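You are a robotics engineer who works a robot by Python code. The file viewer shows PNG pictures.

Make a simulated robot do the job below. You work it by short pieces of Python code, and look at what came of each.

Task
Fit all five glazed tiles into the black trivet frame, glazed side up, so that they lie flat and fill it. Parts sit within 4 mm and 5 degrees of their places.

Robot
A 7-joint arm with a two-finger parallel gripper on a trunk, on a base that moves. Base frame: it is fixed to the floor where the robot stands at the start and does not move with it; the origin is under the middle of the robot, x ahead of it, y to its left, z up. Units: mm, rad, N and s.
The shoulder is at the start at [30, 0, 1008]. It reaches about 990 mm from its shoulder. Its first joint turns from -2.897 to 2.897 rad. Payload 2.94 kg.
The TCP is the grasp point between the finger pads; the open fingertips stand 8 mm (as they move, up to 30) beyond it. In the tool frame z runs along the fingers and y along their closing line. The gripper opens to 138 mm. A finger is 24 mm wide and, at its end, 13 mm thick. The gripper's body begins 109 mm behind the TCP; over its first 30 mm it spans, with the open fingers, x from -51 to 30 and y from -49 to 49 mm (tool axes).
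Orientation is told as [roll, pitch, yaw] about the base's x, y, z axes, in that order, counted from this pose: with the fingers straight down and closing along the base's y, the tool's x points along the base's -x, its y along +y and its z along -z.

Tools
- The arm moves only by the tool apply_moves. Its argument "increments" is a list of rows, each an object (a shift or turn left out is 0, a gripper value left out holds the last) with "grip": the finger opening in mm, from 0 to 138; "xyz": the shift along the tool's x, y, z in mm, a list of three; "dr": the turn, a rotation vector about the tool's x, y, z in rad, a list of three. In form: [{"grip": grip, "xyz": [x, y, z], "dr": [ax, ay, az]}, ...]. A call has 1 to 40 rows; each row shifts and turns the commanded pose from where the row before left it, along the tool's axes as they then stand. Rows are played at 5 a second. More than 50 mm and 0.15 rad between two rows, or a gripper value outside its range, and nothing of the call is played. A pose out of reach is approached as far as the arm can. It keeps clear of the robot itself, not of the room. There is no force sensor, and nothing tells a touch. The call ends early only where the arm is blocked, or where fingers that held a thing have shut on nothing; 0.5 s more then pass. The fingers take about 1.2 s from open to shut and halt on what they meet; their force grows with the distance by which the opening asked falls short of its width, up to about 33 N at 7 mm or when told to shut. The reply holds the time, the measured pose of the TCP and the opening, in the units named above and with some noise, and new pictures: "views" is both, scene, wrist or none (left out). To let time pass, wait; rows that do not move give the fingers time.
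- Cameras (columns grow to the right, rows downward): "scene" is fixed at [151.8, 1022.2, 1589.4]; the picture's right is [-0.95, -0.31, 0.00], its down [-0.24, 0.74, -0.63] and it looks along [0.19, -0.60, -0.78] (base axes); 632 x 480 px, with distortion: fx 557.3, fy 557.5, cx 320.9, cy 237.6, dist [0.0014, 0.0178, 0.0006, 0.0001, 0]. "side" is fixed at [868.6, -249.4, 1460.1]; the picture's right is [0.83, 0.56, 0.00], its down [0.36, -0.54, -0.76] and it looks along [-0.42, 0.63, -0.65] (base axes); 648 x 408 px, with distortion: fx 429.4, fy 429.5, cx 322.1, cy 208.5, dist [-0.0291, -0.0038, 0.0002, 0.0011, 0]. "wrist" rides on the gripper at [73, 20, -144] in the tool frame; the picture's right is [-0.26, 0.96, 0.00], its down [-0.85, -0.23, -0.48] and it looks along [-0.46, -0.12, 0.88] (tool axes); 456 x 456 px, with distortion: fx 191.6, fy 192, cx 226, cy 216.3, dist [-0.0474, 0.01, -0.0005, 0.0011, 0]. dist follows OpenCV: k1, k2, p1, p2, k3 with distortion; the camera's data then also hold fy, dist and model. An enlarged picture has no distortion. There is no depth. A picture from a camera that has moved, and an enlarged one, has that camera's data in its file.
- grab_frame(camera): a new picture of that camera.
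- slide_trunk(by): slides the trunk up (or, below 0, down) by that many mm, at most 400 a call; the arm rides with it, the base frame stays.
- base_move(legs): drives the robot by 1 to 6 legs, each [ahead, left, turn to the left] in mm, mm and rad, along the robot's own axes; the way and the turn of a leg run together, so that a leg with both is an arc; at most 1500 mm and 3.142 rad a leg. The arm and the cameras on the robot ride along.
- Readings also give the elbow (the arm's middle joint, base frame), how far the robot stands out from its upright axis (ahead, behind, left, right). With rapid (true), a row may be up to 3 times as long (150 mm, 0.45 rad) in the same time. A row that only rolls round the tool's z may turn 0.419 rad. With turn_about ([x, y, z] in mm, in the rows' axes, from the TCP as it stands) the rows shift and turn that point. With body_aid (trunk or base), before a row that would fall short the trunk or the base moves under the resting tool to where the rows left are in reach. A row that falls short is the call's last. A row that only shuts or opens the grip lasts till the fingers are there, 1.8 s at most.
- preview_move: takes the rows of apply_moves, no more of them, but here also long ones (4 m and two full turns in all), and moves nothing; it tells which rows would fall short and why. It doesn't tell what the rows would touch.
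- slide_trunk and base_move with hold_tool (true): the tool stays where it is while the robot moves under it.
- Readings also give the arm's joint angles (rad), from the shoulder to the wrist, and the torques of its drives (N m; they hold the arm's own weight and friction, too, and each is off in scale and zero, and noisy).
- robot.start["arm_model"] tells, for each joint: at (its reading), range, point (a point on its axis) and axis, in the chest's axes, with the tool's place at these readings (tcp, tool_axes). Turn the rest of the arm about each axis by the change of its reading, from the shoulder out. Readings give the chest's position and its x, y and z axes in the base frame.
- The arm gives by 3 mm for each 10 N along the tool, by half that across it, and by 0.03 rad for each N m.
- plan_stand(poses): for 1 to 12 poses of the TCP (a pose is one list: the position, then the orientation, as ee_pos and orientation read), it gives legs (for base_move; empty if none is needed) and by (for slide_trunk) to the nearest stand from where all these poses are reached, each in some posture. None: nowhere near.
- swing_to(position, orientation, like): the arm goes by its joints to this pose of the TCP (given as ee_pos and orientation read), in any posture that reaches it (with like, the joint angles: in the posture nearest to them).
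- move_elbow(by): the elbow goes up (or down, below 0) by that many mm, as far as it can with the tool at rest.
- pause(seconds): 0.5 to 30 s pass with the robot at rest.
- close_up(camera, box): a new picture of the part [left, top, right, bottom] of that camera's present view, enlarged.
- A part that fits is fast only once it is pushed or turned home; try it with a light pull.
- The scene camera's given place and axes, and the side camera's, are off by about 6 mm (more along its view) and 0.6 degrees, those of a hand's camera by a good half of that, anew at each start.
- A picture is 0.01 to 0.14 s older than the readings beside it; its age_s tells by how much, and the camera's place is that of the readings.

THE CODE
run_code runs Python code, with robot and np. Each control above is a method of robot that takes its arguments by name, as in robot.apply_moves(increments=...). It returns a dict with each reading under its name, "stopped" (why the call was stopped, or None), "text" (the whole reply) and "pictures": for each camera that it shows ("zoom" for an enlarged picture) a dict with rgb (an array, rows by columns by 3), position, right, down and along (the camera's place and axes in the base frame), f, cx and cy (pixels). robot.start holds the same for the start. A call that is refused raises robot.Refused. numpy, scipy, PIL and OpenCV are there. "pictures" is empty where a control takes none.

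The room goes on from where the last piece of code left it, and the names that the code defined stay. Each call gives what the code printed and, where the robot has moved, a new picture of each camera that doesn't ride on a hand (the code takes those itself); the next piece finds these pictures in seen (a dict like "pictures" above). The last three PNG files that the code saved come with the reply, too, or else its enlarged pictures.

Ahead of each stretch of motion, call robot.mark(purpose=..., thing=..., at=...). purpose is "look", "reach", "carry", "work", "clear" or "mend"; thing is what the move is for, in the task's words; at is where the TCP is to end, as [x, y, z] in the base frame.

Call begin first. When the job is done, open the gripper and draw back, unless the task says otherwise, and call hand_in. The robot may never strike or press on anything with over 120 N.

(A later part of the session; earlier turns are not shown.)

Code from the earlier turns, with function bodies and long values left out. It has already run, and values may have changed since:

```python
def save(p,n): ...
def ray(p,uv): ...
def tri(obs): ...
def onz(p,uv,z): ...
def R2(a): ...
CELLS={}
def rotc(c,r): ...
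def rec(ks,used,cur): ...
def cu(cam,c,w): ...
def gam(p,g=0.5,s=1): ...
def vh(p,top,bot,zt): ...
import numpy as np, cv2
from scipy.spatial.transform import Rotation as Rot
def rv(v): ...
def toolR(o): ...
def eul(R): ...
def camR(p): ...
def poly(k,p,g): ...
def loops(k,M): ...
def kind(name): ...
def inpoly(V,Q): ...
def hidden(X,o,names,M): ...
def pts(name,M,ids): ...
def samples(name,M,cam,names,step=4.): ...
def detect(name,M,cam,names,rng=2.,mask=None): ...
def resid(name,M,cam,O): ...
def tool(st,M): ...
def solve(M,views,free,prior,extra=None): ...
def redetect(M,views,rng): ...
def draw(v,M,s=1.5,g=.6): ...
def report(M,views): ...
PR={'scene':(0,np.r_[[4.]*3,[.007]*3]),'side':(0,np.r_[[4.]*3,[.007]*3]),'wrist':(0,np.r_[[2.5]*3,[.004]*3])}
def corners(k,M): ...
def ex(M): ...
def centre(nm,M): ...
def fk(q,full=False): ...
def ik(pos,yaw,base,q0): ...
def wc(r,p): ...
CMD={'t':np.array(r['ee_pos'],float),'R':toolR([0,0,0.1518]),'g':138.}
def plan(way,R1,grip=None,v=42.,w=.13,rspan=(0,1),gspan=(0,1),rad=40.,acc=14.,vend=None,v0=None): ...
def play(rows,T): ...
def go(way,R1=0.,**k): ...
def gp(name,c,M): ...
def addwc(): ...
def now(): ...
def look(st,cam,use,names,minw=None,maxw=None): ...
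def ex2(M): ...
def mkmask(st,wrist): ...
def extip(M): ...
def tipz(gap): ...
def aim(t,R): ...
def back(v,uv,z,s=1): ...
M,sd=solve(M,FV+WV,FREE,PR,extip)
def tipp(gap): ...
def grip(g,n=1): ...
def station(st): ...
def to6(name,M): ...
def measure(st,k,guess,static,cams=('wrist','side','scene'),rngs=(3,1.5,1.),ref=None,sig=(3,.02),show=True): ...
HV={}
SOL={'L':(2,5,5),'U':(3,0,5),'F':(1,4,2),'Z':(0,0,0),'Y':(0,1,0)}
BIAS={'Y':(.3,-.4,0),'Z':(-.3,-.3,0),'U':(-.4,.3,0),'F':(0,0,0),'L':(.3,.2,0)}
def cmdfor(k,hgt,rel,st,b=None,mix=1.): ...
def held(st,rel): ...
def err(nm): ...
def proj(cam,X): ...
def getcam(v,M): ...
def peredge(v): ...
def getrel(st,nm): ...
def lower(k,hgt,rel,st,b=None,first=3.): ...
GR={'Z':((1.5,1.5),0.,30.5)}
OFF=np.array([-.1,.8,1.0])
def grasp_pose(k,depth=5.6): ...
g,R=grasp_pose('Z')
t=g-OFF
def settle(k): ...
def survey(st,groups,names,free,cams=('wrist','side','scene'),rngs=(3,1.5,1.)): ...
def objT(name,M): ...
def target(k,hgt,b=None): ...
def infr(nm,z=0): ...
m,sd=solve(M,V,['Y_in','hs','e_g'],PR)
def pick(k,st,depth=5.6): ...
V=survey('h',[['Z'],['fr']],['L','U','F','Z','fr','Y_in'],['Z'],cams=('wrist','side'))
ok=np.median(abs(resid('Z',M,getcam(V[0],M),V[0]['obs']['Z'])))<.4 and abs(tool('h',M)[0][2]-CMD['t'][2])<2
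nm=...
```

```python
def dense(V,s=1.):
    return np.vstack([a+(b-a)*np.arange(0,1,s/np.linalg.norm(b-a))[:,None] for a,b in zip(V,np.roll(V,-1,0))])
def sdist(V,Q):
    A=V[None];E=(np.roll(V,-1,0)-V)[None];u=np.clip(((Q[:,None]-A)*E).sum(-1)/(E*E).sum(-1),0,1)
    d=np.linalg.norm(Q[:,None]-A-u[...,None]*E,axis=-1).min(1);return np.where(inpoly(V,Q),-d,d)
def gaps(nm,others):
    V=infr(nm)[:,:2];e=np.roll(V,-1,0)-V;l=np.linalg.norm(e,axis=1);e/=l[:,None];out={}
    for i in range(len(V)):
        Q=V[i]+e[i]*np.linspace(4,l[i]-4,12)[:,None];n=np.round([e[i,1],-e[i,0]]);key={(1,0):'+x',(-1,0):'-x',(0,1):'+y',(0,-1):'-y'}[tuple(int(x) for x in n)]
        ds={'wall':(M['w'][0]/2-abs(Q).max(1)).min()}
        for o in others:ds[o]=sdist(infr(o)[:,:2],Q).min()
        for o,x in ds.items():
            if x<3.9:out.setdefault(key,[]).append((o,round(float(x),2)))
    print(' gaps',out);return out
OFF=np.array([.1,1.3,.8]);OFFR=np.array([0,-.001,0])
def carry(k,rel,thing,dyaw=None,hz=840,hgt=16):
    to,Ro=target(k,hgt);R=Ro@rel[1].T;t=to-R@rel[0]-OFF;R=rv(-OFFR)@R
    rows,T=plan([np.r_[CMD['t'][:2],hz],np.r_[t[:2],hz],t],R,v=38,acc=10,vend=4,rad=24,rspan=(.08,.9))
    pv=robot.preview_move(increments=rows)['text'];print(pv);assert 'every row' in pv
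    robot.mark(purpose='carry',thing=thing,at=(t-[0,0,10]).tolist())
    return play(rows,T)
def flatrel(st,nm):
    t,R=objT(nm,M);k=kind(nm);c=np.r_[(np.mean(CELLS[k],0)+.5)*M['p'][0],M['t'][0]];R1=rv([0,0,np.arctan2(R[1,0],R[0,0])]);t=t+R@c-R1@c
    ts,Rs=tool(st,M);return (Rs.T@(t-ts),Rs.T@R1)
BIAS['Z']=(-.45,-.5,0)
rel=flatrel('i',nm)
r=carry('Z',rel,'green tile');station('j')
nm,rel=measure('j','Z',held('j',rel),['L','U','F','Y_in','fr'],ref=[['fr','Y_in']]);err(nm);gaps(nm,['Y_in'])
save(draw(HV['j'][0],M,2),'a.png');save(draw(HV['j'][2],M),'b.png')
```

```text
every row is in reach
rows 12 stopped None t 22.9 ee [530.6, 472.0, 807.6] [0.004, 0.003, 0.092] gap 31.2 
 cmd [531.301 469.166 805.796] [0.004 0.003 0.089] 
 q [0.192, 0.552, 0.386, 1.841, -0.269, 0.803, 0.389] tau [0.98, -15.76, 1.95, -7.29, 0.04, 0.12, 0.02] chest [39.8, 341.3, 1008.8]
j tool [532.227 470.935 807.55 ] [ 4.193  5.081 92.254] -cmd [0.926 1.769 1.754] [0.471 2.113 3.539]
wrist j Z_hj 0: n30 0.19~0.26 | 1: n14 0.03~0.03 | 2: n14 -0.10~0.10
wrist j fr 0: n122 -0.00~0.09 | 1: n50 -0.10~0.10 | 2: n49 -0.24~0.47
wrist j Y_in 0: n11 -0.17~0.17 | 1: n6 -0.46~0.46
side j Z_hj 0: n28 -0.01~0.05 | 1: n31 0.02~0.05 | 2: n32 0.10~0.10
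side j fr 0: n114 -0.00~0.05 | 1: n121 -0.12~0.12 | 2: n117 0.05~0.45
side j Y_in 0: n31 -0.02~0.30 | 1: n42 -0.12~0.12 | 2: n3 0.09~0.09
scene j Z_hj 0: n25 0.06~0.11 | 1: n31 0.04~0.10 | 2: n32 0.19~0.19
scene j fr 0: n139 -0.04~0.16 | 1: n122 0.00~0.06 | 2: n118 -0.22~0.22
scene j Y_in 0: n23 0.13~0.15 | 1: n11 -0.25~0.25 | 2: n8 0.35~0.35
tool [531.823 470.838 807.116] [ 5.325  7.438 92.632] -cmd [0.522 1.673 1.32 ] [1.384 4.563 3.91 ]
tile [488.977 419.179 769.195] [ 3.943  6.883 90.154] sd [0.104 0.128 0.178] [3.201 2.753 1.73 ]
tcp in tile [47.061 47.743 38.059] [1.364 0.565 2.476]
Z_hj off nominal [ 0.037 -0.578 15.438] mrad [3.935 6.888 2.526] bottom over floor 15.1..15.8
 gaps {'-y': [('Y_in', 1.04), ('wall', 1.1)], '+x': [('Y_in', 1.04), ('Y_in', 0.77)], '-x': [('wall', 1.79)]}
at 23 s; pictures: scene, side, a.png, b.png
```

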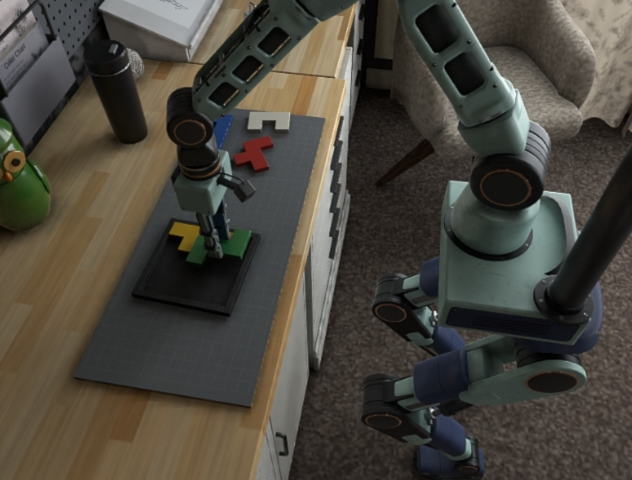

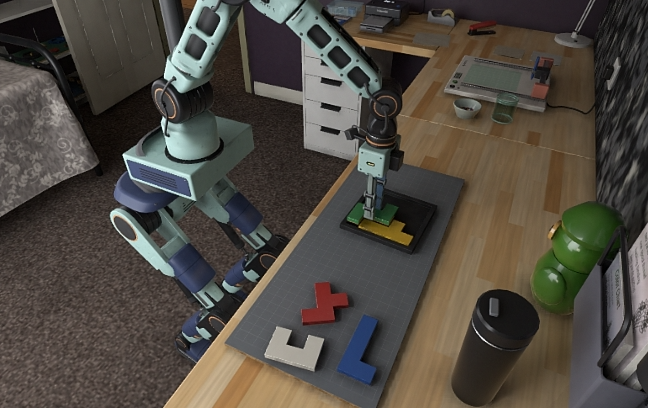

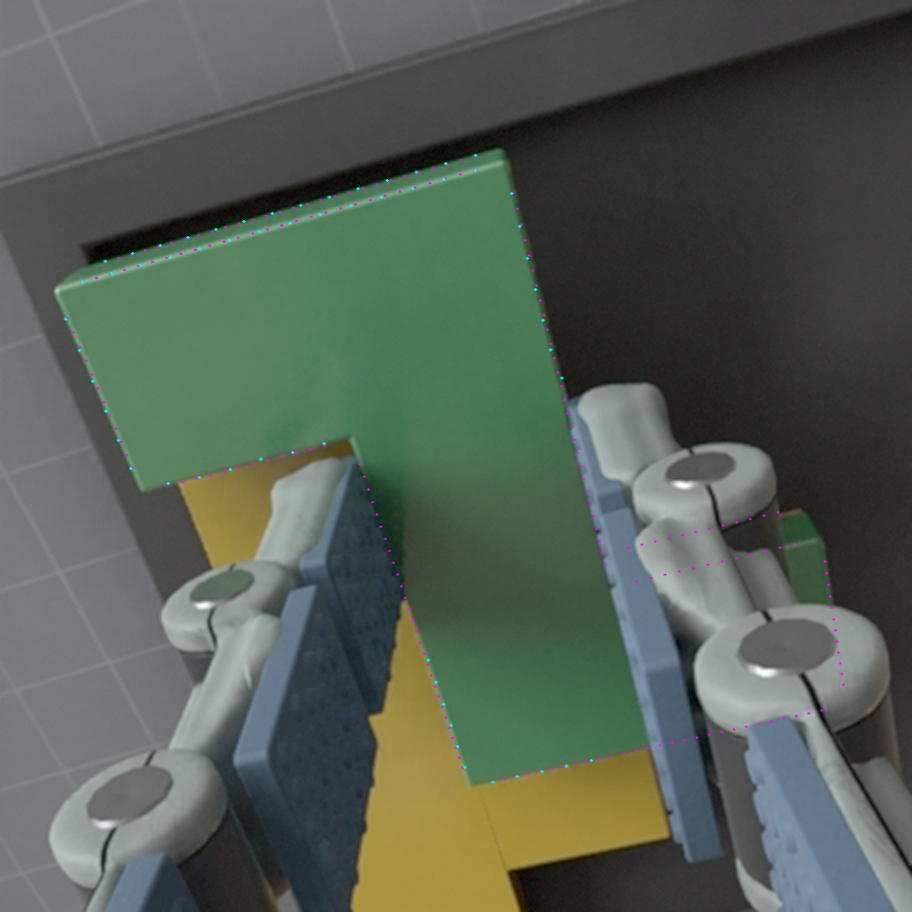

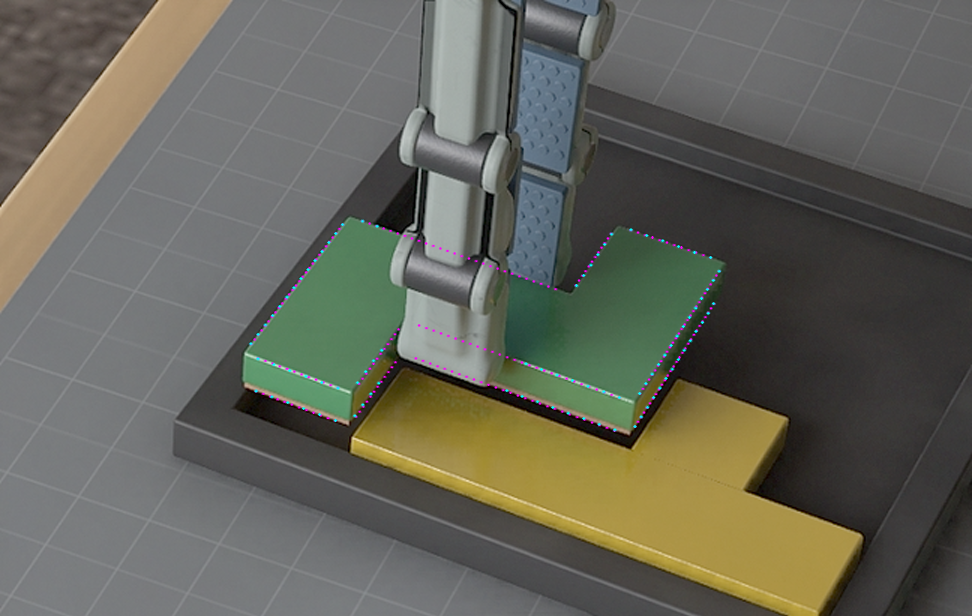

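```python
def down(nm,hgt,b=None,rot=(0,0,0),first=2.5):
    k=kind(nm);b=BIAS[k] if b is None else b;e,a=err(nm);Rf=objT('fr',M)[1]
    t=CMD['t']+Rf@(np.array([b[0],b[1],hgt])-e);R=rv(Rf@np.array(rot,float))@CMD['R']
    return go([np.r_[t[:2],CMD['t'][2]-first],t],R,v=3,acc=3,vend=2,rad=1,rspan=(0,.3))
r=down(nm,5.9,(-.4,-.5));station('k')
nm,rel=measure('k','Z',held('k',rel),['L','U','F','Y_in','fr'],ref=[['fr','Y_in']]);err(nm);gaps(nm,['Y_in'])
save(draw(HV['k'][0],M,2),'a.png');save(draw(HV['k'][2],M),'b.png')
```

```text
Z_hj off nominal [ 0.037 -0.578 15.438] mrad [3.935 6.888 2.526] bottom over floor 15.1..15.8
rows 4 stopped None t 24.0 ee [530.6, 471.2, 798.0] [0.004, 0.003, 0.092] gap 31.2 
 cmd [530.859 469.205 796.258] [0.004 0.003 0.089] 
 q [0.188, 0.565, 0.379, 1.848, -0.276, 0.782, 0.393] tau [0.6, -16.38, 1.89, -6.55, -0.11, 0.11, 0.11] chest [39.8, 341.3, 1008.8]
k tool [531.615 468.603 797.489] [ 4.608  4.433 92.259] -cmd [ 0.756 -0.601  1.23 ] [0.943 1.506 3.543]
wrist k Z_hk 0: n31 0.17~0.26 | 1: n14 -0.01~0.01 | 2: n14 -0.14~0.14
wrist k fr 0: n107 -0.01~0.07 | 1: n50 -0.21~0.21 | 2: n48 -0.24~0.48
wrist k Y_in 0: n11 -0.16~0.16 | 1: n6 -0.42~0.42
side k Z_hk 0: n27 -0.03~0.06 | 1: n30 0.02~0.06 | 2: n5 -0.05~0.05
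side k fr 0: n102 0.00~0.05 | 1: n122 -0.12~0.12 | 2: n116 0.05~0.45
side k Y_in 0: n12 -0.16~0.23 | 1: n42 -0.13~0.13 | 2: n3 0.09~0.09
scene k Z_hk 0: n26 0.01~0.05 | 1: n31 0.02~0.08 | 2: n32 0.14~0.14
scene k fr 0: n121 -0.06~0.15 | 1: n122 0.01~0.08 | 2: n119 -0.22~0.22
scene k Y_in 0: n23 0.12~0.15 | 1: n12 -0.12~0.13 | 2: n9 0.33~0.33
tool [531.381 469.934 797.991] [ 6.566  6.503 93.277] -cmd [0.522 0.73  1.733] [2.704 3.746 4.55 ]
tile [488.65  418.327 760.046] [ 3.73   6.139 90.974] sd [0.106 0.116 0.165] [3.069 2.877 1.724]
tcp in tile [47.009 47.654 38.057] [2.822 0.373 2.302]
Z_hk off nominal [-0.402 -1.358  6.315] mrad [3.72  6.145 3.348] bottom over floor 6.0..6.7
 gaps {'-y': [('Y_in', 0.25), ('wall', 0.28)], '+x': [('Y_in', 1.47), ('Y_in', 1.17)], '-x': [('wall', 1.35)]}
at 24 s; pictures: scene, side, a.png, b.png
```

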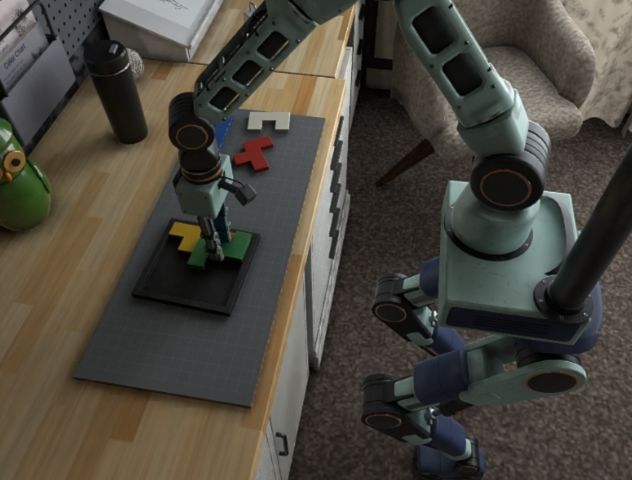

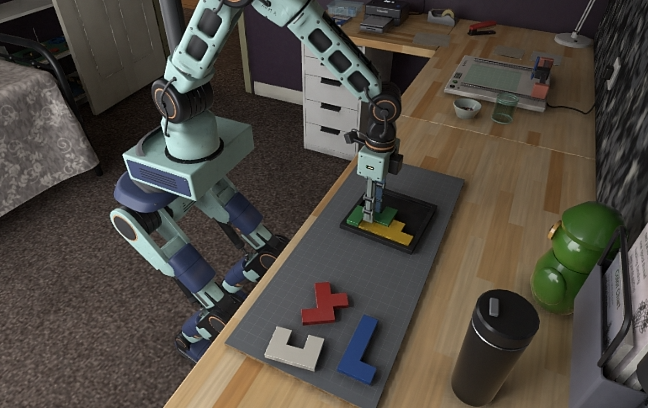

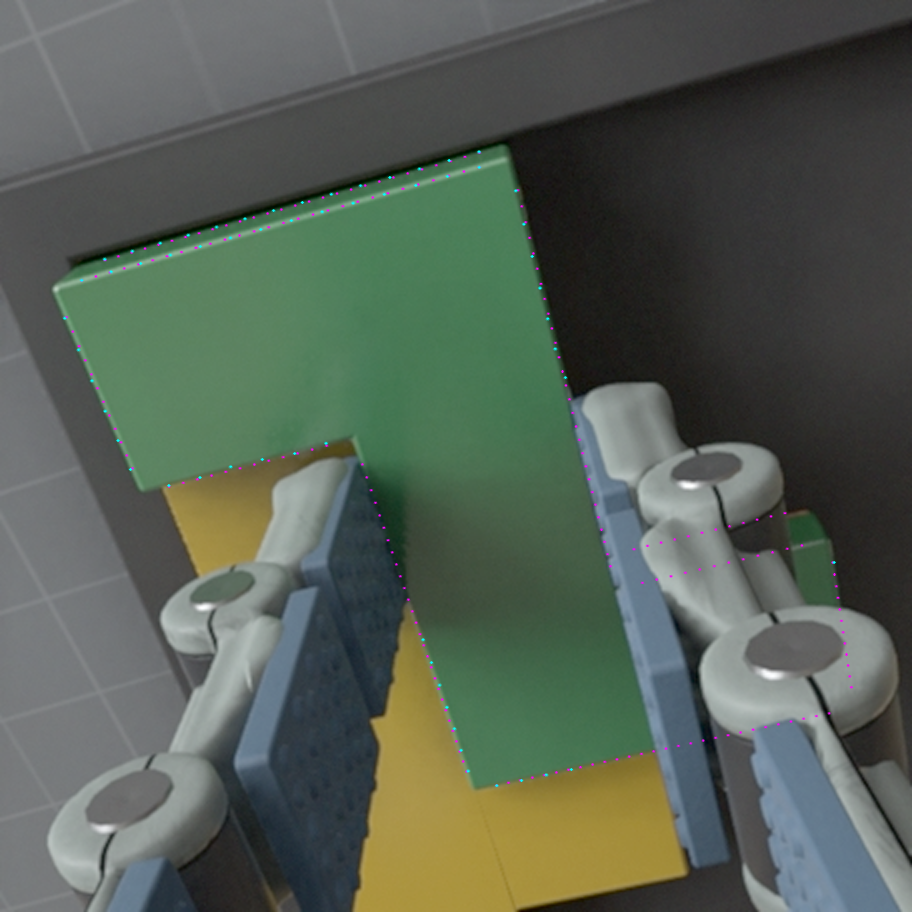

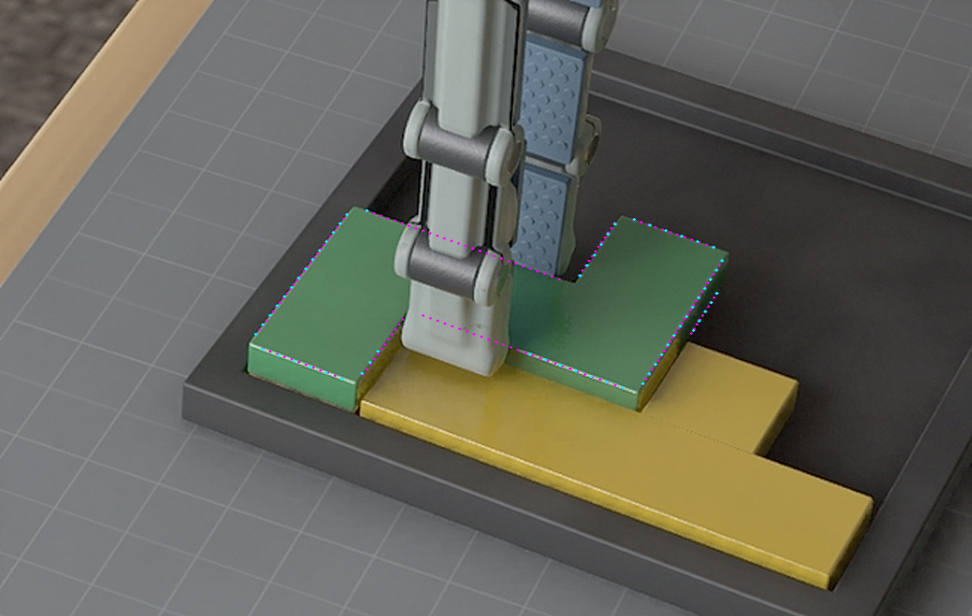

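```python
GR['U']=((1.5,.5),0.,30.5);GR['F']=((2,1.45),-np.pi/2,62.5);GR['L']=((.5,1.7),-np.pi/2,30.5)
def leave_and_reach(prev,k,thing,op,op2):
    robot.mark(purpose='clear',thing=prev,at=(CMD['t']+[0,0,35]).tolist())
    r=grip(op)
    g,R=grasp_pose(k);t=g-OFF
    rows,T=plan([np.r_[CMD['t'][:2],838],np.r_[t[:2],838],t+[0,0,18]],R,grip=op2,gspan=(.15,1),v=42,acc=12,vend=6,rad=22,rspan=(.1,.9))
    pv=robot.preview_move(increments=rows)['text'];print(pv);assert 'every row' in pv
    robot.mark(purpose='reach',thing=thing,at=g.tolist());return play(rows,T)
r=leave_and_reach('green tile','U','white tile',44,None);station('l');settle('Z')
V=survey('l',[['U','F','L'],['fr','Y_in','Z_in']],['L','U','F','Z_in','fr','Y_in'],['U','Y_in','Z_in']);err('Y_in');err('Z_in')
save(draw(V[0],M,2),'a.png');save(draw(V[3],M),'b.png');save(draw(V[5],M),'c.png')
```

```text
rows 1 stopped None t 24.6 ee [530.6, 471.1, 798.1] [0.004, 0.003, 0.092] gap 44.3 
 cmd [530.859 469.205 796.258] [0.004 0.003 0.089] 
 q [0.188, 0.565, 0.377, 1.848, -0.276, 0.782, 0.393] tau [1.12, -15.8, 1.76, -6.48, -0.04, 0.06, 0.11] chest [39.7, 341.3, 1008.8]
every row is in reach
rows 15 stopped None t 28.1 ee [588.6, 65.8, 803.4] [-0.001, -0.003, 0.306] gap 44.3 
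 cmd [591.538  64.889 802.314] [0.    0.    0.306] 
 q [0.859, 0.812, 0.346, 1.367, -0.293, 1.011, -0.611] tau [0.73, -20.51, 2.13, -7.15, -0.09, -0.06, 0.1] chest [39.7, 341.3, 1008.3]
l tool [590.166  66.537 803.653] [ -2.411  -2.806 306.875] -cmd [-1.372  1.648  1.339] [-1.453 -3.402  1.289]
wrist l U 0: n48 -0.06~0.07 | 1: n8 -0.00~0.00 | 2: n15 -0.10~0.12
wrist l F 0: n36 -0.11~0.15 | 1: n26 -0.23~0.23 | 2: n23 -0.10~0.12
wrist l L 0: n29 -0.07~0.08 | 1: n12 -0.08~0.15 | 2: n12 1.43~1.43
side l U 0: n18 -0.00~0.09 | 1: n26 -0.01~0.04 | 2: n12 0.46~0.46
side l F 0: n20 -0.08~0.15 | 1: n13 -0.12~0.12 | 2: n14 0.76~0.76
side l L 0: n42 0.10~0.11 | 1: n36 -0.05~0.05 | 2: n16 0.79~0.79
side l fr 0: n134 -0.01~0.07 | 1: n151 -0.12~0.12 | 2: n143 0.05~0.50
side l Y_in 0: n38 -0.07~0.10 | 1: n42 -0.01~0.01 | 2: n3 0.13~0.13
side l Z_in 0: n40 -0.06~0.08 | 1: n33 -0.10~0.11 | 2: n4 0.22~0.22
scene l U 0: n33 -0.03~0.07 | 1: n12 0.18~0.18
scene l F 0: n40 -0.03~0.16 | 1: n36 -0.03~0.09 | 2: n18 0.25~0.25
scene l L 0: n42 0.09~0.09 | 1: n42 0.04~0.05 | 2: n38 0.22~0.22
scene l fr 0: n153 0.15~0.16 | 1: n122 0.05~0.08 | 2: n119 -0.22~0.22
scene l Y_in 0: n42 -0.10~0.15 | 1: n38 -0.14~0.14 | 2: n10 0.40~0.40
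scene l Z_in 0: n23 -0.06~0.12 | 1: n40 -0.01~0.06 | 2: n26 0.19~0.19
U [550.941  36.709   0.304] moved [ 0.096  0.096 -0.002] sd [0.123 0.116 0.002]
Y_in [520.254 422.195   0.082] moved [ 0.062 -0.037  0.   ] sd [0.101 0.119 0.002]
Z_in [488.194 419.649   0.087] moved [-0.456  1.321 -0.004] sd [0.132 0.107 0.002]
tool [590.655  67.079 802.707] [  0.59   -1.183 306.248] -cmd [-0.883  2.19   0.393] [ 0.919 -0.95   0.665]
Y_in off nominal [-0.167 -0.798  0.   ] mrad [ 0.     0.    -5.486] bottom over floor 0.0..0.0
Z_in off nominal [-0.552 -0.19   0.   ] mrad [ 0.     0.    -0.591] bottom over floor 0.0..0.0
at 28 s; pictures: scene, side, a.png, b.png, c.png
```

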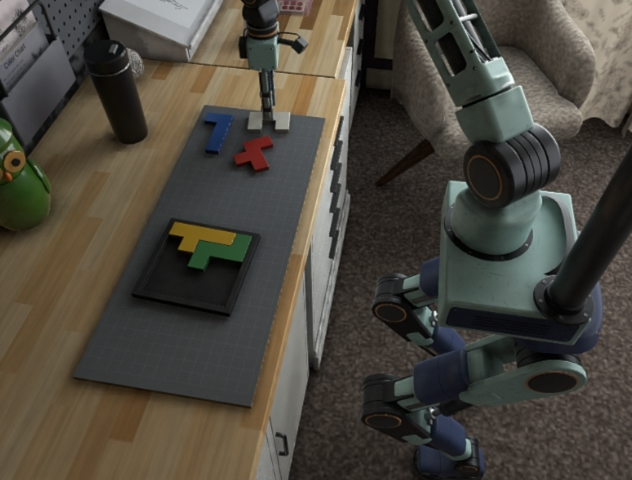

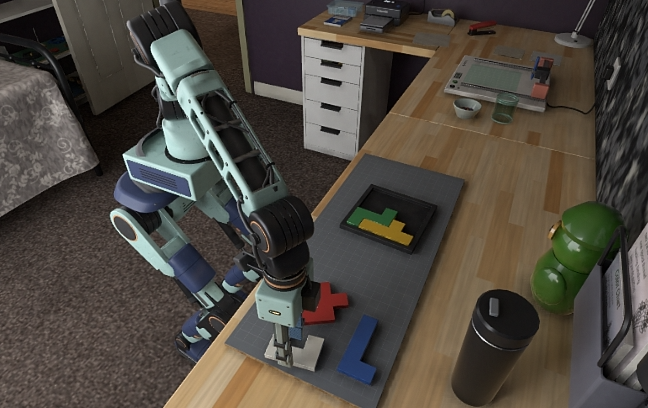

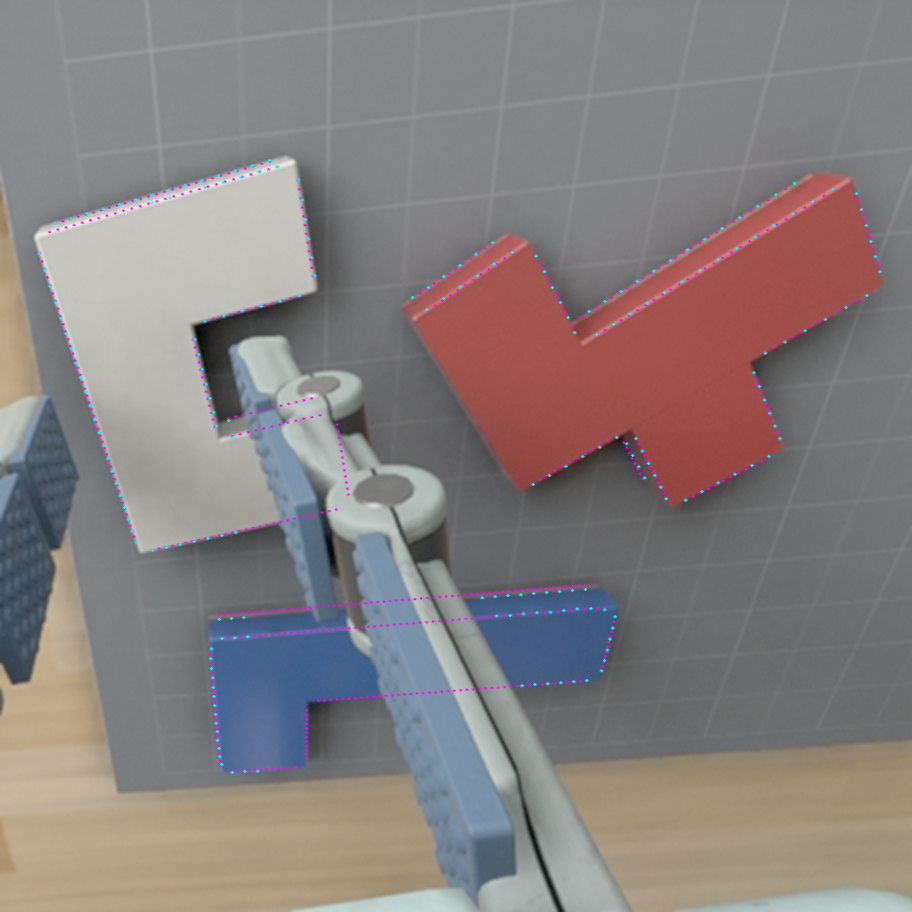

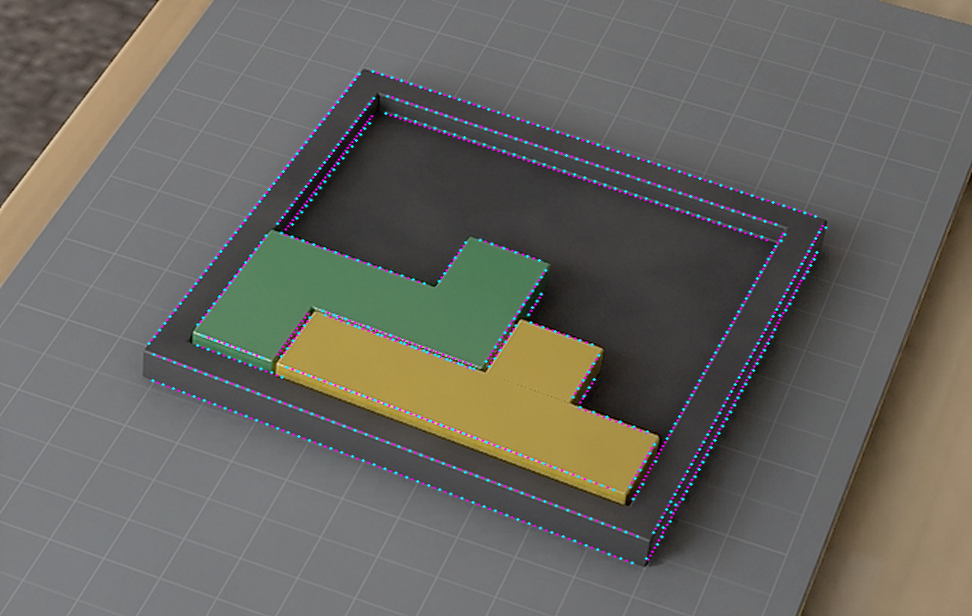

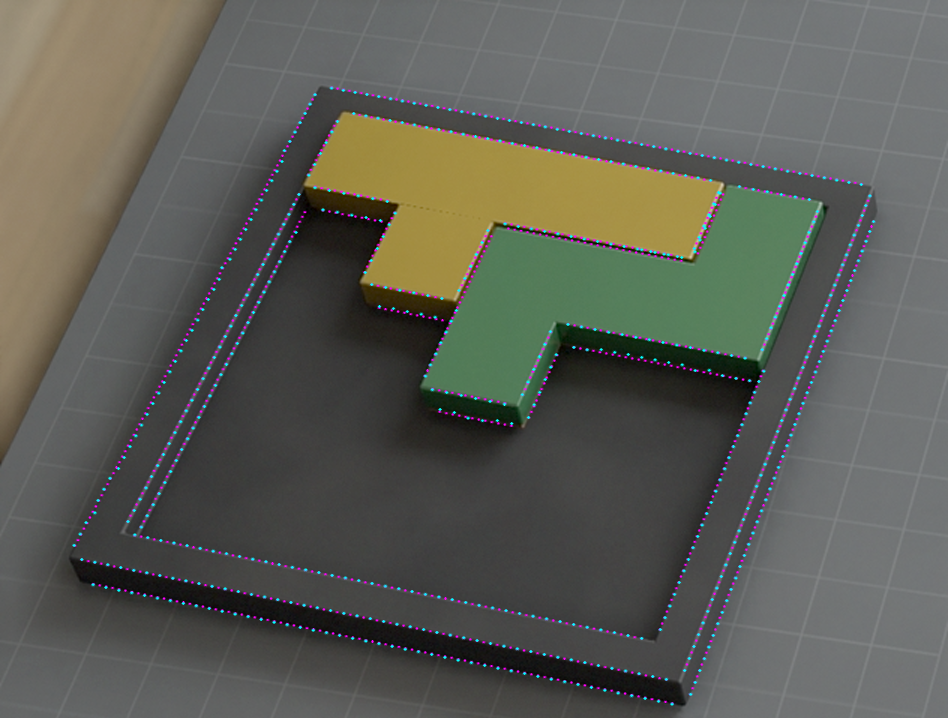

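```python
def take(k,st0,s1,s2,lying,placed,depth):
    r=pick(k,st0,depth);station(s1)
    V=survey(s1,[[k]]+([lying] if lying else []),[k,'fr']+lying+placed,[],cams=('wrist','side'))
    ok=all(np.median(abs(resid(k,M,getcam(v,M),v['obs'][k])))<.45 for v in V if k in v['use']) and abs(tool(s1,M)[0][2]-CMD['t'][2])<2.2
    if not ok: save(draw(V[0],M,2),'a.png');raise Exception('not as expected')
    r=grip(GR[k][2]-8.5);station(s2)
    nm,rel=measure(s2,k,to6(k,M),['fr']+lying+placed,ref=[lying or ['fr']])
    save(draw(HV[s2][0],M,2),'a.png');save(draw(HV[s2][2],M),'b.png');return nm,rel
nm,rel=take('U','l','m','n',['F','L'],['Y_in','Z_in'],5.3)
```

```text
rows 3 stopped None t 28.9 ee [590.9, 64.6, 785.7] [-0.001, -0.003, 0.306] gap 44.3 
 cmd [592.669  64.025 785.021] [-0.     0.001  0.303] 
 q [0.853, 0.841, 0.337, 1.367, -0.3, 0.983, -0.609] tau [0.43, -20.09, 2.29, -7.58, -0.11, -0.08, 0.09] chest [39.8, 341.2, 1008.3]
m tool [592.14   64.8   785.233] [ -0.401  -0.339 306.794] -cmd [-0.529  0.775  0.211] [ 0.363 -1.108  3.409]
wrist m U 0: n47 -0.01~0.07 | 1: n14 0.06~0.06 | 2: n14 0.01~0.04
wrist m F 0: n36 -0.01~0.10 | 1: n26 -0.17~0.17 | 2: n23 -0.01~0.03
wrist m L 0: n28 -0.10~0.11 | 1: n13 0.01~0.12 | 2: n1 1.28~1.28
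side m U 0: n12 -0.25~0.25 | 1: n25 0.22~0.22 | 2: n24 0.04~0.08
side m F 0: n18 -0.08~0.15 | 1: n11 -0.08~0.08 | 2: n12 0.60~0.60
side m L 0: n42 0.14~0.14 | 1: n36 -0.03~0.03 | 2: n19 0.81~0.81
tool [592.228  65.833 785.747] [  1.528  -0.152 306.77 ] -cmd [-0.441  1.808  0.726] [ 2.148 -0.35   3.385]
rows 1 stopped None t 29.7 ee [590.9, 64.7, 785.8] [-0.001, -0.003, 0.306] gap 31.0 
 cmd [592.669  64.025 785.021] [-0.     0.001  0.303] 
 q [0.855, 0.841, 0.339, 1.365, -0.298, 0.984, -0.609] tau [0.87, -19.7, 2.28, -7.95, -0.1, 0.06, 0.01] chest [39.7, 341.3, 1008.3]
n tool [592.235  64.915 785.335] [  0.955  -0.738 306.94 ] -cmd [-0.434  0.89   0.314] [ 1.777 -1.081  3.555]
wrist n U_hn 0: n31 -0.01~0.06 | 1: n14 0.11~0.11 | 2: n14 0.11~0.11
wrist n F 0: n36 -0.08~0.12 | 1: n26 -0.14~0.14 | 2: n23 0.03~0.04
wrist n L 0: n29 -0.09~0.09 | 1: n13 -0.00~0.12
side n U_hn 0: n10 -0.18~0.18 | 1: n25 0.16~0.19 | 2: n25 -0.07~0.19
side n F 0: n18 -0.08~0.15 | 1: n11 -0.11~0.11 | 2: n12 0.69~0.69
side n L 0: n42 0.14~0.15 | 1: n36 -0.03~0.03 | 2: n19 -0.03~0.32
scene n U_hn 0: n33 -0.05~0.08 | 1: n12 -0.03~0.10
scene n F 0: n40 -0.16~0.21 | 1: n36 0.16~0.16 | 2: n28 0.42~0.43
scene n L 0: n42 0.02~0.04 | 1: n42 0.07~0.07 | 2: n38 0.24~0.24
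tool [592.387  66.045 785.697] [  2.395  -0.696 306.771] -cmd [-0.282  2.02   0.676] [ 3.138 -0.609  3.386]
tile [551.021  36.283 748.846] [  1.474   4.369 304.834] sd [0.135 0.132 0.202] [3.507 2.868 1.986]
tcp in tile [48.231 16.029 37.039] [ 0.913 -5.062  1.944]
at 30 s; pictures: scene, side, a.png, b.png
```

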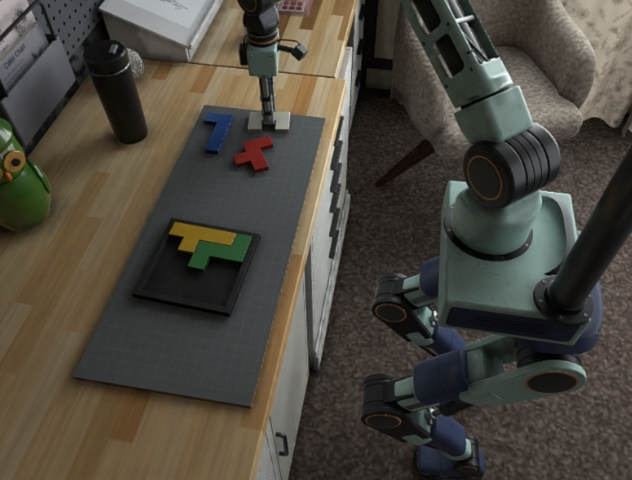

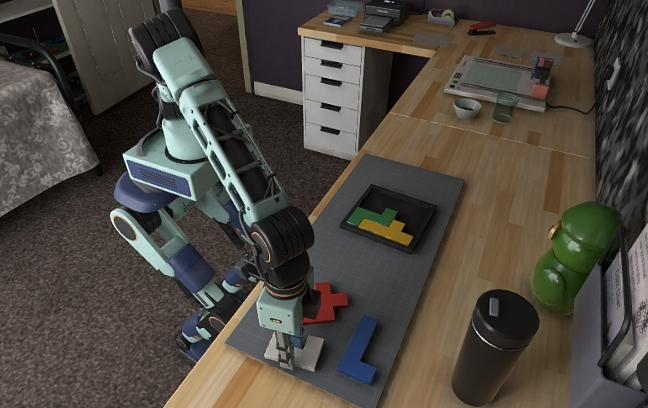

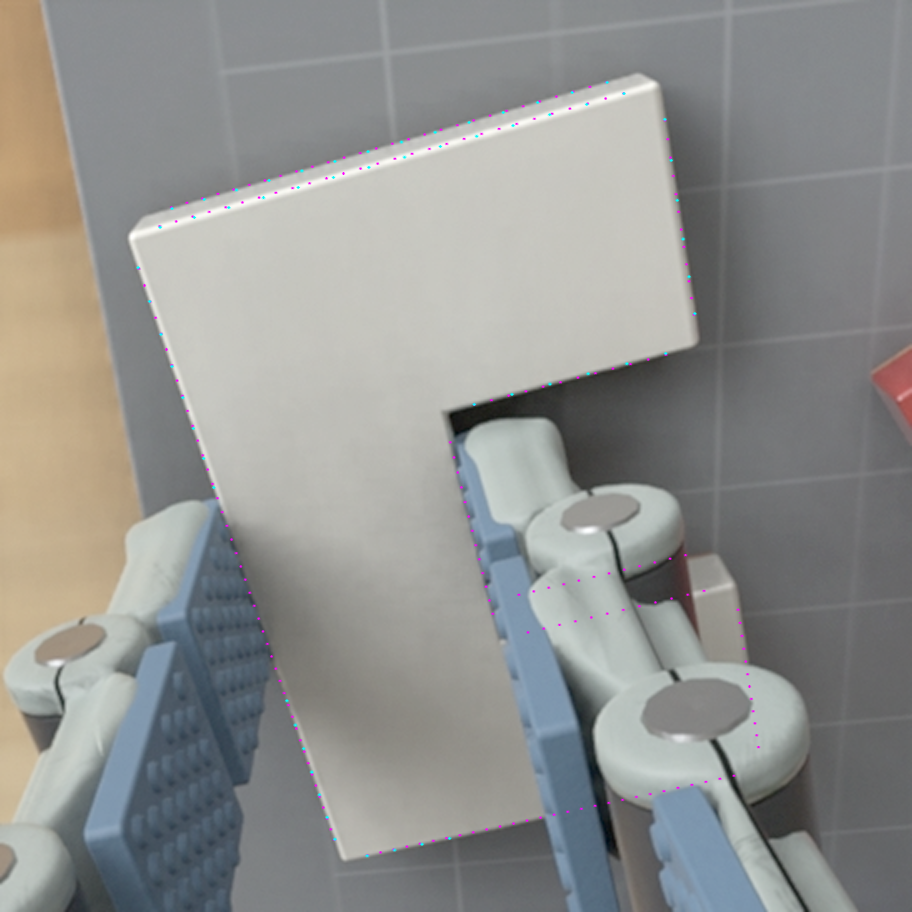

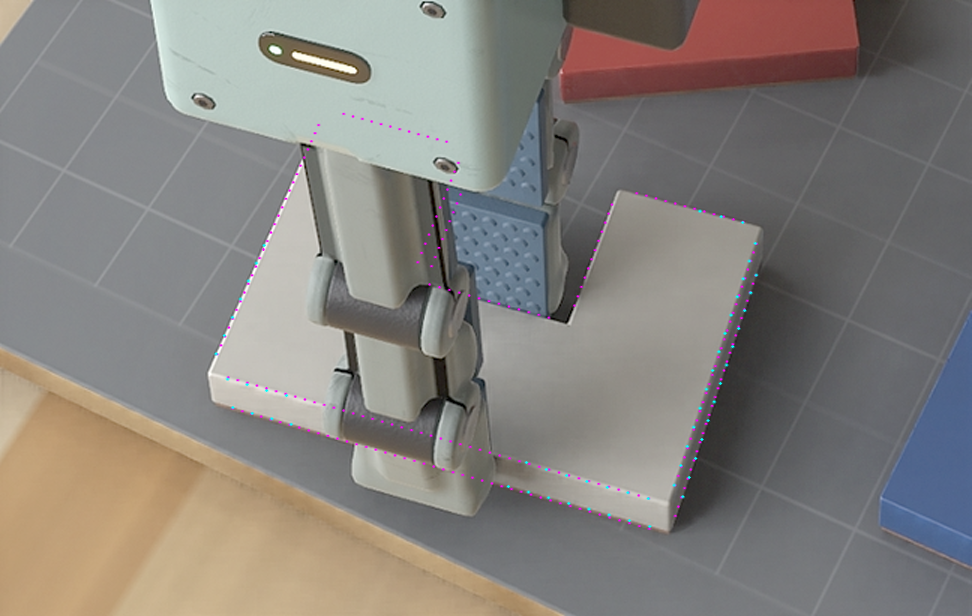

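```python
BIAS['U']=(-.55,.2,0);rel=flatrel('n',nm)
r=carry('U',rel,'white tile');station('o')
PL=['Y_in','Z_in']
nm,rel=measure('o','U',held('o',rel),['L','F','fr']+PL,ref=[['fr']+PL]);err(nm);gaps(nm,PL)
save(draw(HV['o'][1],M,2),'a.png');save(draw(HV['o'][2],M),'b.png');save(draw(HV['o'][4],M),'c.png')
```

```text
every row is in reach
rows 21 stopped None t 34.3 ee [494.0, 530.6, 807.6] [0.005, 0.006, -1.479] gap 31.0 
 cmd [494.31  530.681 805.834] [ 0.001 -0.001 -1.481] 
 q [-0.171, 0.485, 0.11, 1.906, -0.068, 0.749, 1.95] tau [0.93, -15.43, 0.35, -7.29, -0.08, -0.05, 0.03] chest [39.7, 341.3, 1008.3]
o tool [493.699 530.456 806.167] [    4.82      7.45  -1481.194] -cmd [-0.611 -0.225  0.333] [ 8.33  -2.687  0.039]
wrist o U_ho 0: n31 -0.04~0.11 | 1: n14 -0.01~0.01 | 2: n7 -0.39~0.39
wrist o fr 0: n138 -0.12~0.18 | 1: n32 -0.14~0.15 | 2: n30 -0.00~0.00
wrist o Y_in 0: n28 -0.02~0.06 | 1: n21 -0.25~0.33 | 2: n9 0.52~0.52
wrist o Z_in 0: n27 -0.25~0.25 | 1: n6 -0.45~0.45 | 2: n3 -0.26~0.26
side o U_ho 0: n25 0.04~0.04 | 1: n29 0.01~0.09 | 2: n28 0.17~0.17
side o fr 0: n106 -0.01~0.07 | 1: n114 -0.12~0.12 | 2: n112 0.05~0.46
side o Y_in 0: n38 -0.06~0.09 | 1: n42 0.00~0.00 | 2: n3 0.13~0.13
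side o Z_in 0: n40 -0.07~0.08 | 1: n34 -0.09~0.12 | 2: n4 0.18~0.18
scene o U_ho 0: n14 -0.03~0.11 | 1: n22 0.16~0.16 | 2: n23 0.45~0.45
scene o fr 0: n76 -0.06~0.11 | 1: n106 0.00~0.08 | 2: n105 -0.22~0.22
scene o Z_in 0: n2 -0.05~0.05 | 1: n13 0.11~0.11 | 2: n4 0.27~0.45
tool [493.626 531.764 806.874] [    5.759     7.129 -1479.332] -cmd [-0.684  1.083  1.04 ] [ 8.098 -3.643  1.898]
tile [473.532 578.311 770.193] [    0.418    11.689 -1480.69 ] sd [0.099 0.127 0.236] [3.53  4.116 1.879]
tcp in tile [47.735 15.84  37.234] [ 5.325 -4.559  1.36 ]
U_ho off nominal [-1.184 -0.088 16.031] mrad [11.69  -0.403  2.489] bottom over floor 15.5..16.6
 gaps {'+x': [('Z_in', 1.78)], '+y': [('wall', 1.8)], '-x': [('wall', 0.49)], '-y': [('Z_in', 1.26)]}
at 34 s; pictures: scene, side, a.png, b.png, c.png
```

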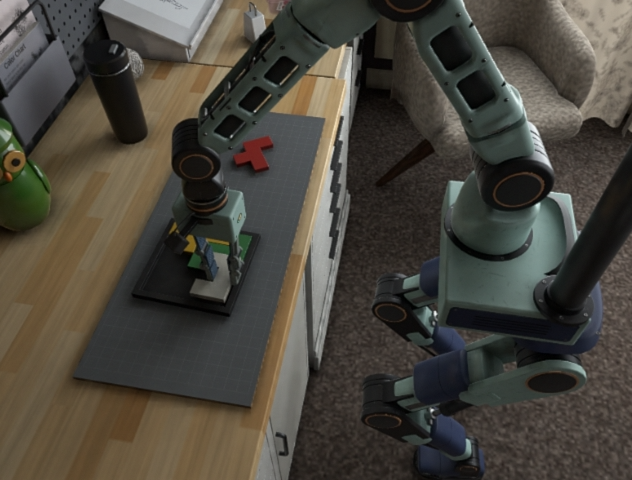

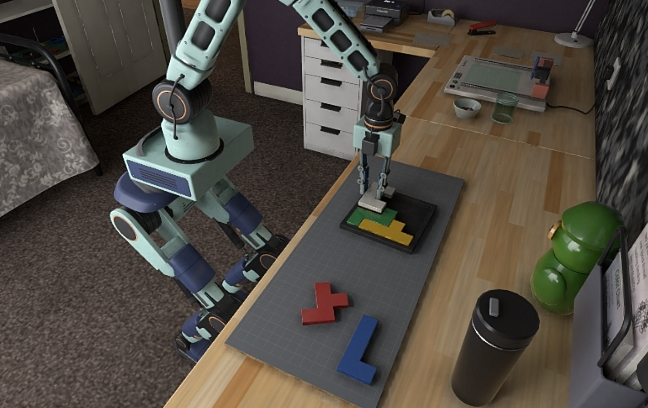

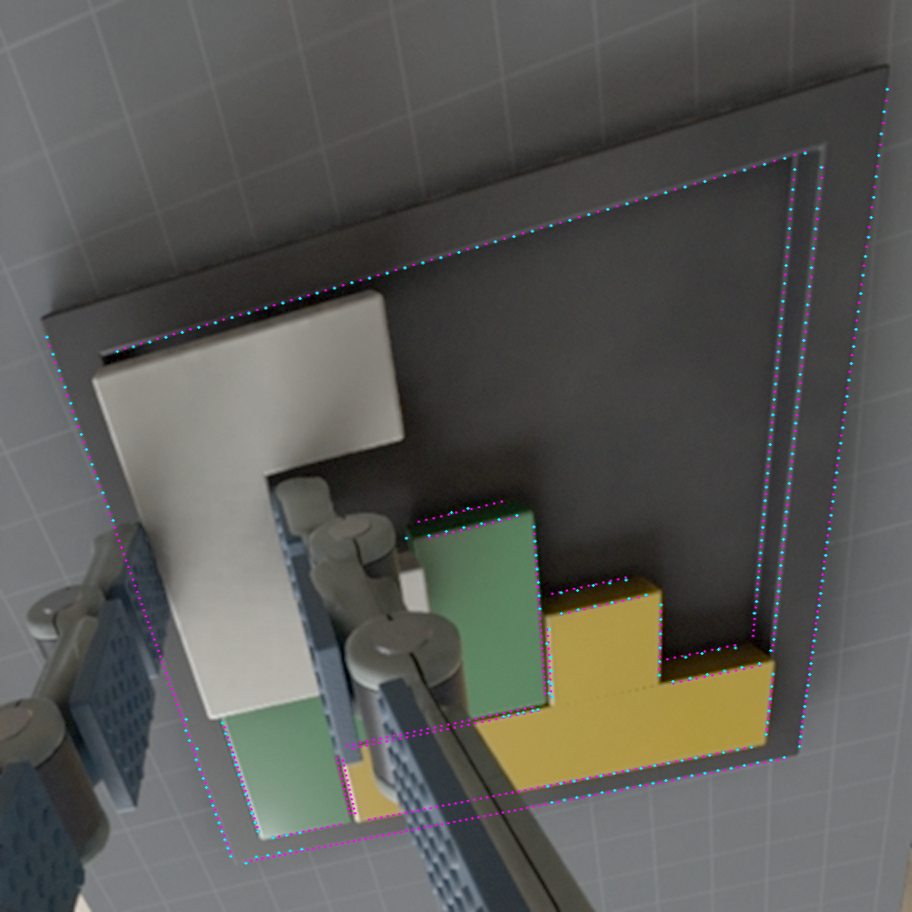

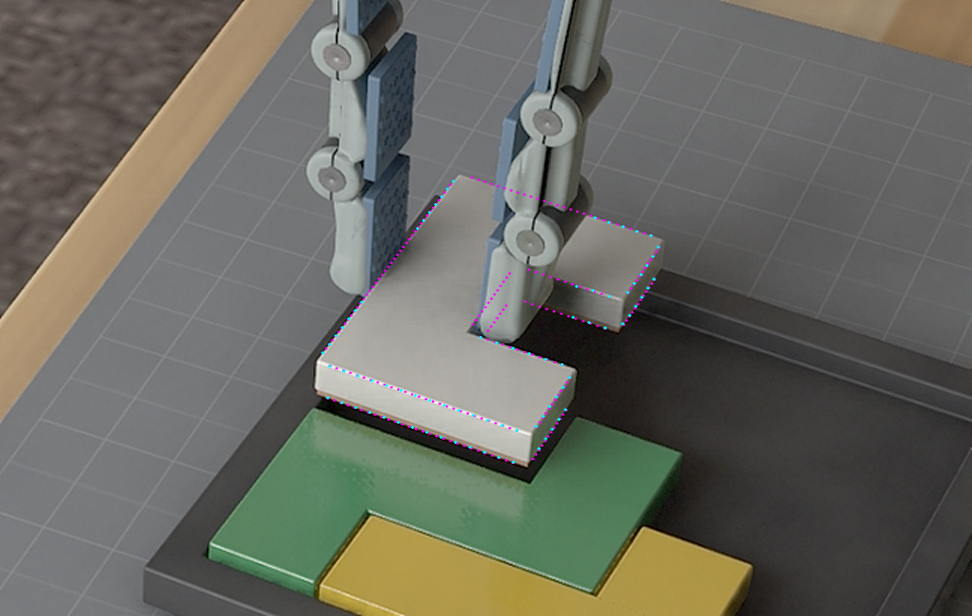

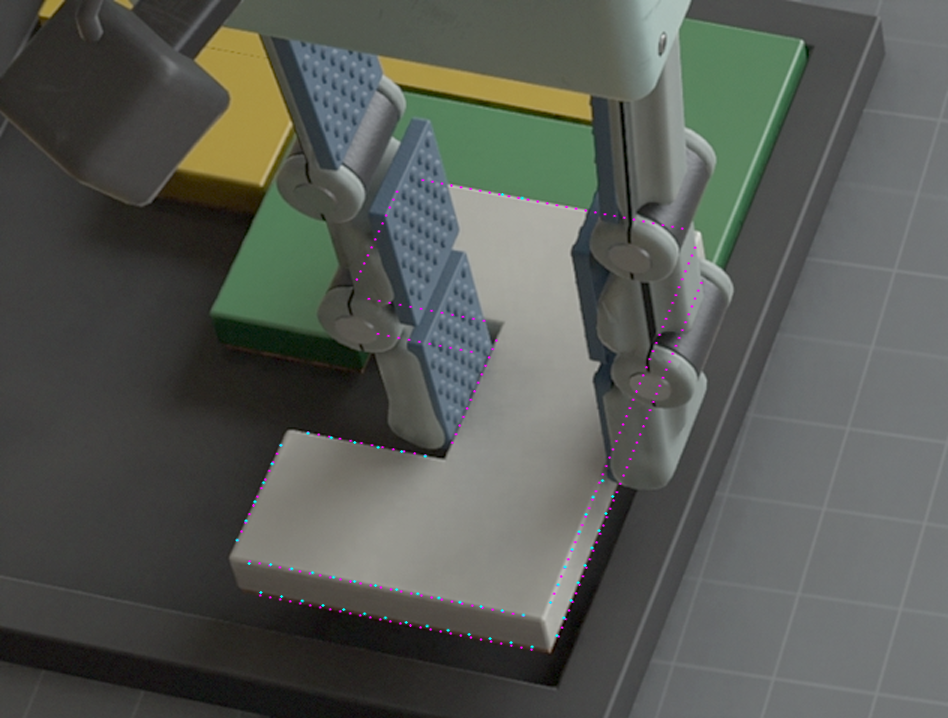

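```python
r=down(nm,1.6,(-.55,.1));station('p')
nm,rel=measure('p','U',held('p',rel),['L','F','fr']+PL,ref=[['fr']+PL]);err(nm);gaps(nm,PL)
save(draw(HV['p'][1],M,2),'a.png');save(draw(HV['p'][2],M),'b.png')
```

```text
U_ho off nominal [-1.184 -0.088 16.031] mrad [11.69  -0.403  2.489] bottom over floor 15.5..16.6
rows 6 stopped None t 35.8 ee [492.3, 531.7, 792.9] [0.005, 0.006, -1.479] gap 31.0 
 cmd [494.925 530.923 791.403] [ 0.001 -0.001 -1.481] 
 q [-0.173, 0.511, 0.105, 1.913, -0.072, 0.714, 1.95] tau [-0.06, -15.79, 0.61, -6.93, -0.06, 0.08, 0.08] chest [39.8, 341.3, 1008.3]
p tool [494.224 530.338 792.281] [    3.808     8.915 -1479.972] -cmd [-0.701 -0.585  0.878] [ 9.7   -1.542  1.262]
wrist p U_hp 0: n31 -0.02~0.10 | 1: n14 -0.51~0.51
wrist p fr 0: n134 -0.10~0.15 | 1: n32 -0.23~0.23 | 2: n30 0.12~0.12
wrist p Y_in 0: n28 -0.00~0.04 | 1: n21 -0.23~0.31 | 2: n9 0.56~0.56
wrist p Z_in 0: n30 -0.16~0.16 | 1: n6 -0.30~0.30
side p U_hp 0: n25 0.03~0.03 | 1: n22 0.06~0.12 | 2: n9 0.24~0.24
side p fr 0: n109 -0.00~0.05 | 1: n113 -0.12~0.12 | 2: n110 0.05~0.46
side p Y_in 0: n32 -0.06~0.11 | 1: n42 0.00~0.00 | 2: n3 0.13~0.13
side p Z_in 0: n29 -0.06~0.09 | 1: n34 -0.03~0.09 | 2: n4 0.29~0.29
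scene p U_hp 0: n14 -0.01~0.07 | 1: n22 0.11~0.15
scene p fr 0: n63 -0.08~0.16 | 1: n91 0.04~0.08 | 2: n104 -0.22~0.22
scene p Z_in 0: n1 -0.29~0.29 | 1: n11 0.11~0.11
tool [493.975 530.826 792.505] [    5.995     8.083 -1478.694] -cmd [-0.95  -0.097  1.102] [ 9.07  -3.789  2.533]
tile [473.802 577.488 755.819] [   -1.624     9.986 -1479.667] sd [0.099 0.124 0.232] [3.859 4.095 1.894]
tcp in tile [47.936 15.783 37.192] [ 7.609 -1.905  0.97 ]
U_hp off nominal [-0.938 -0.902  1.679] mrad [9.983 1.641 3.523] bottom over floor 1.2..2.2
 gaps {'+x': [('Z_in', 1.49)], '+y': [('wall', 2.58)], '-x': [('wall', 0.69)], '-y': [('Z_in', 0.42)]}
at 36 s; pictures: scene, side, a.png, b.png
```

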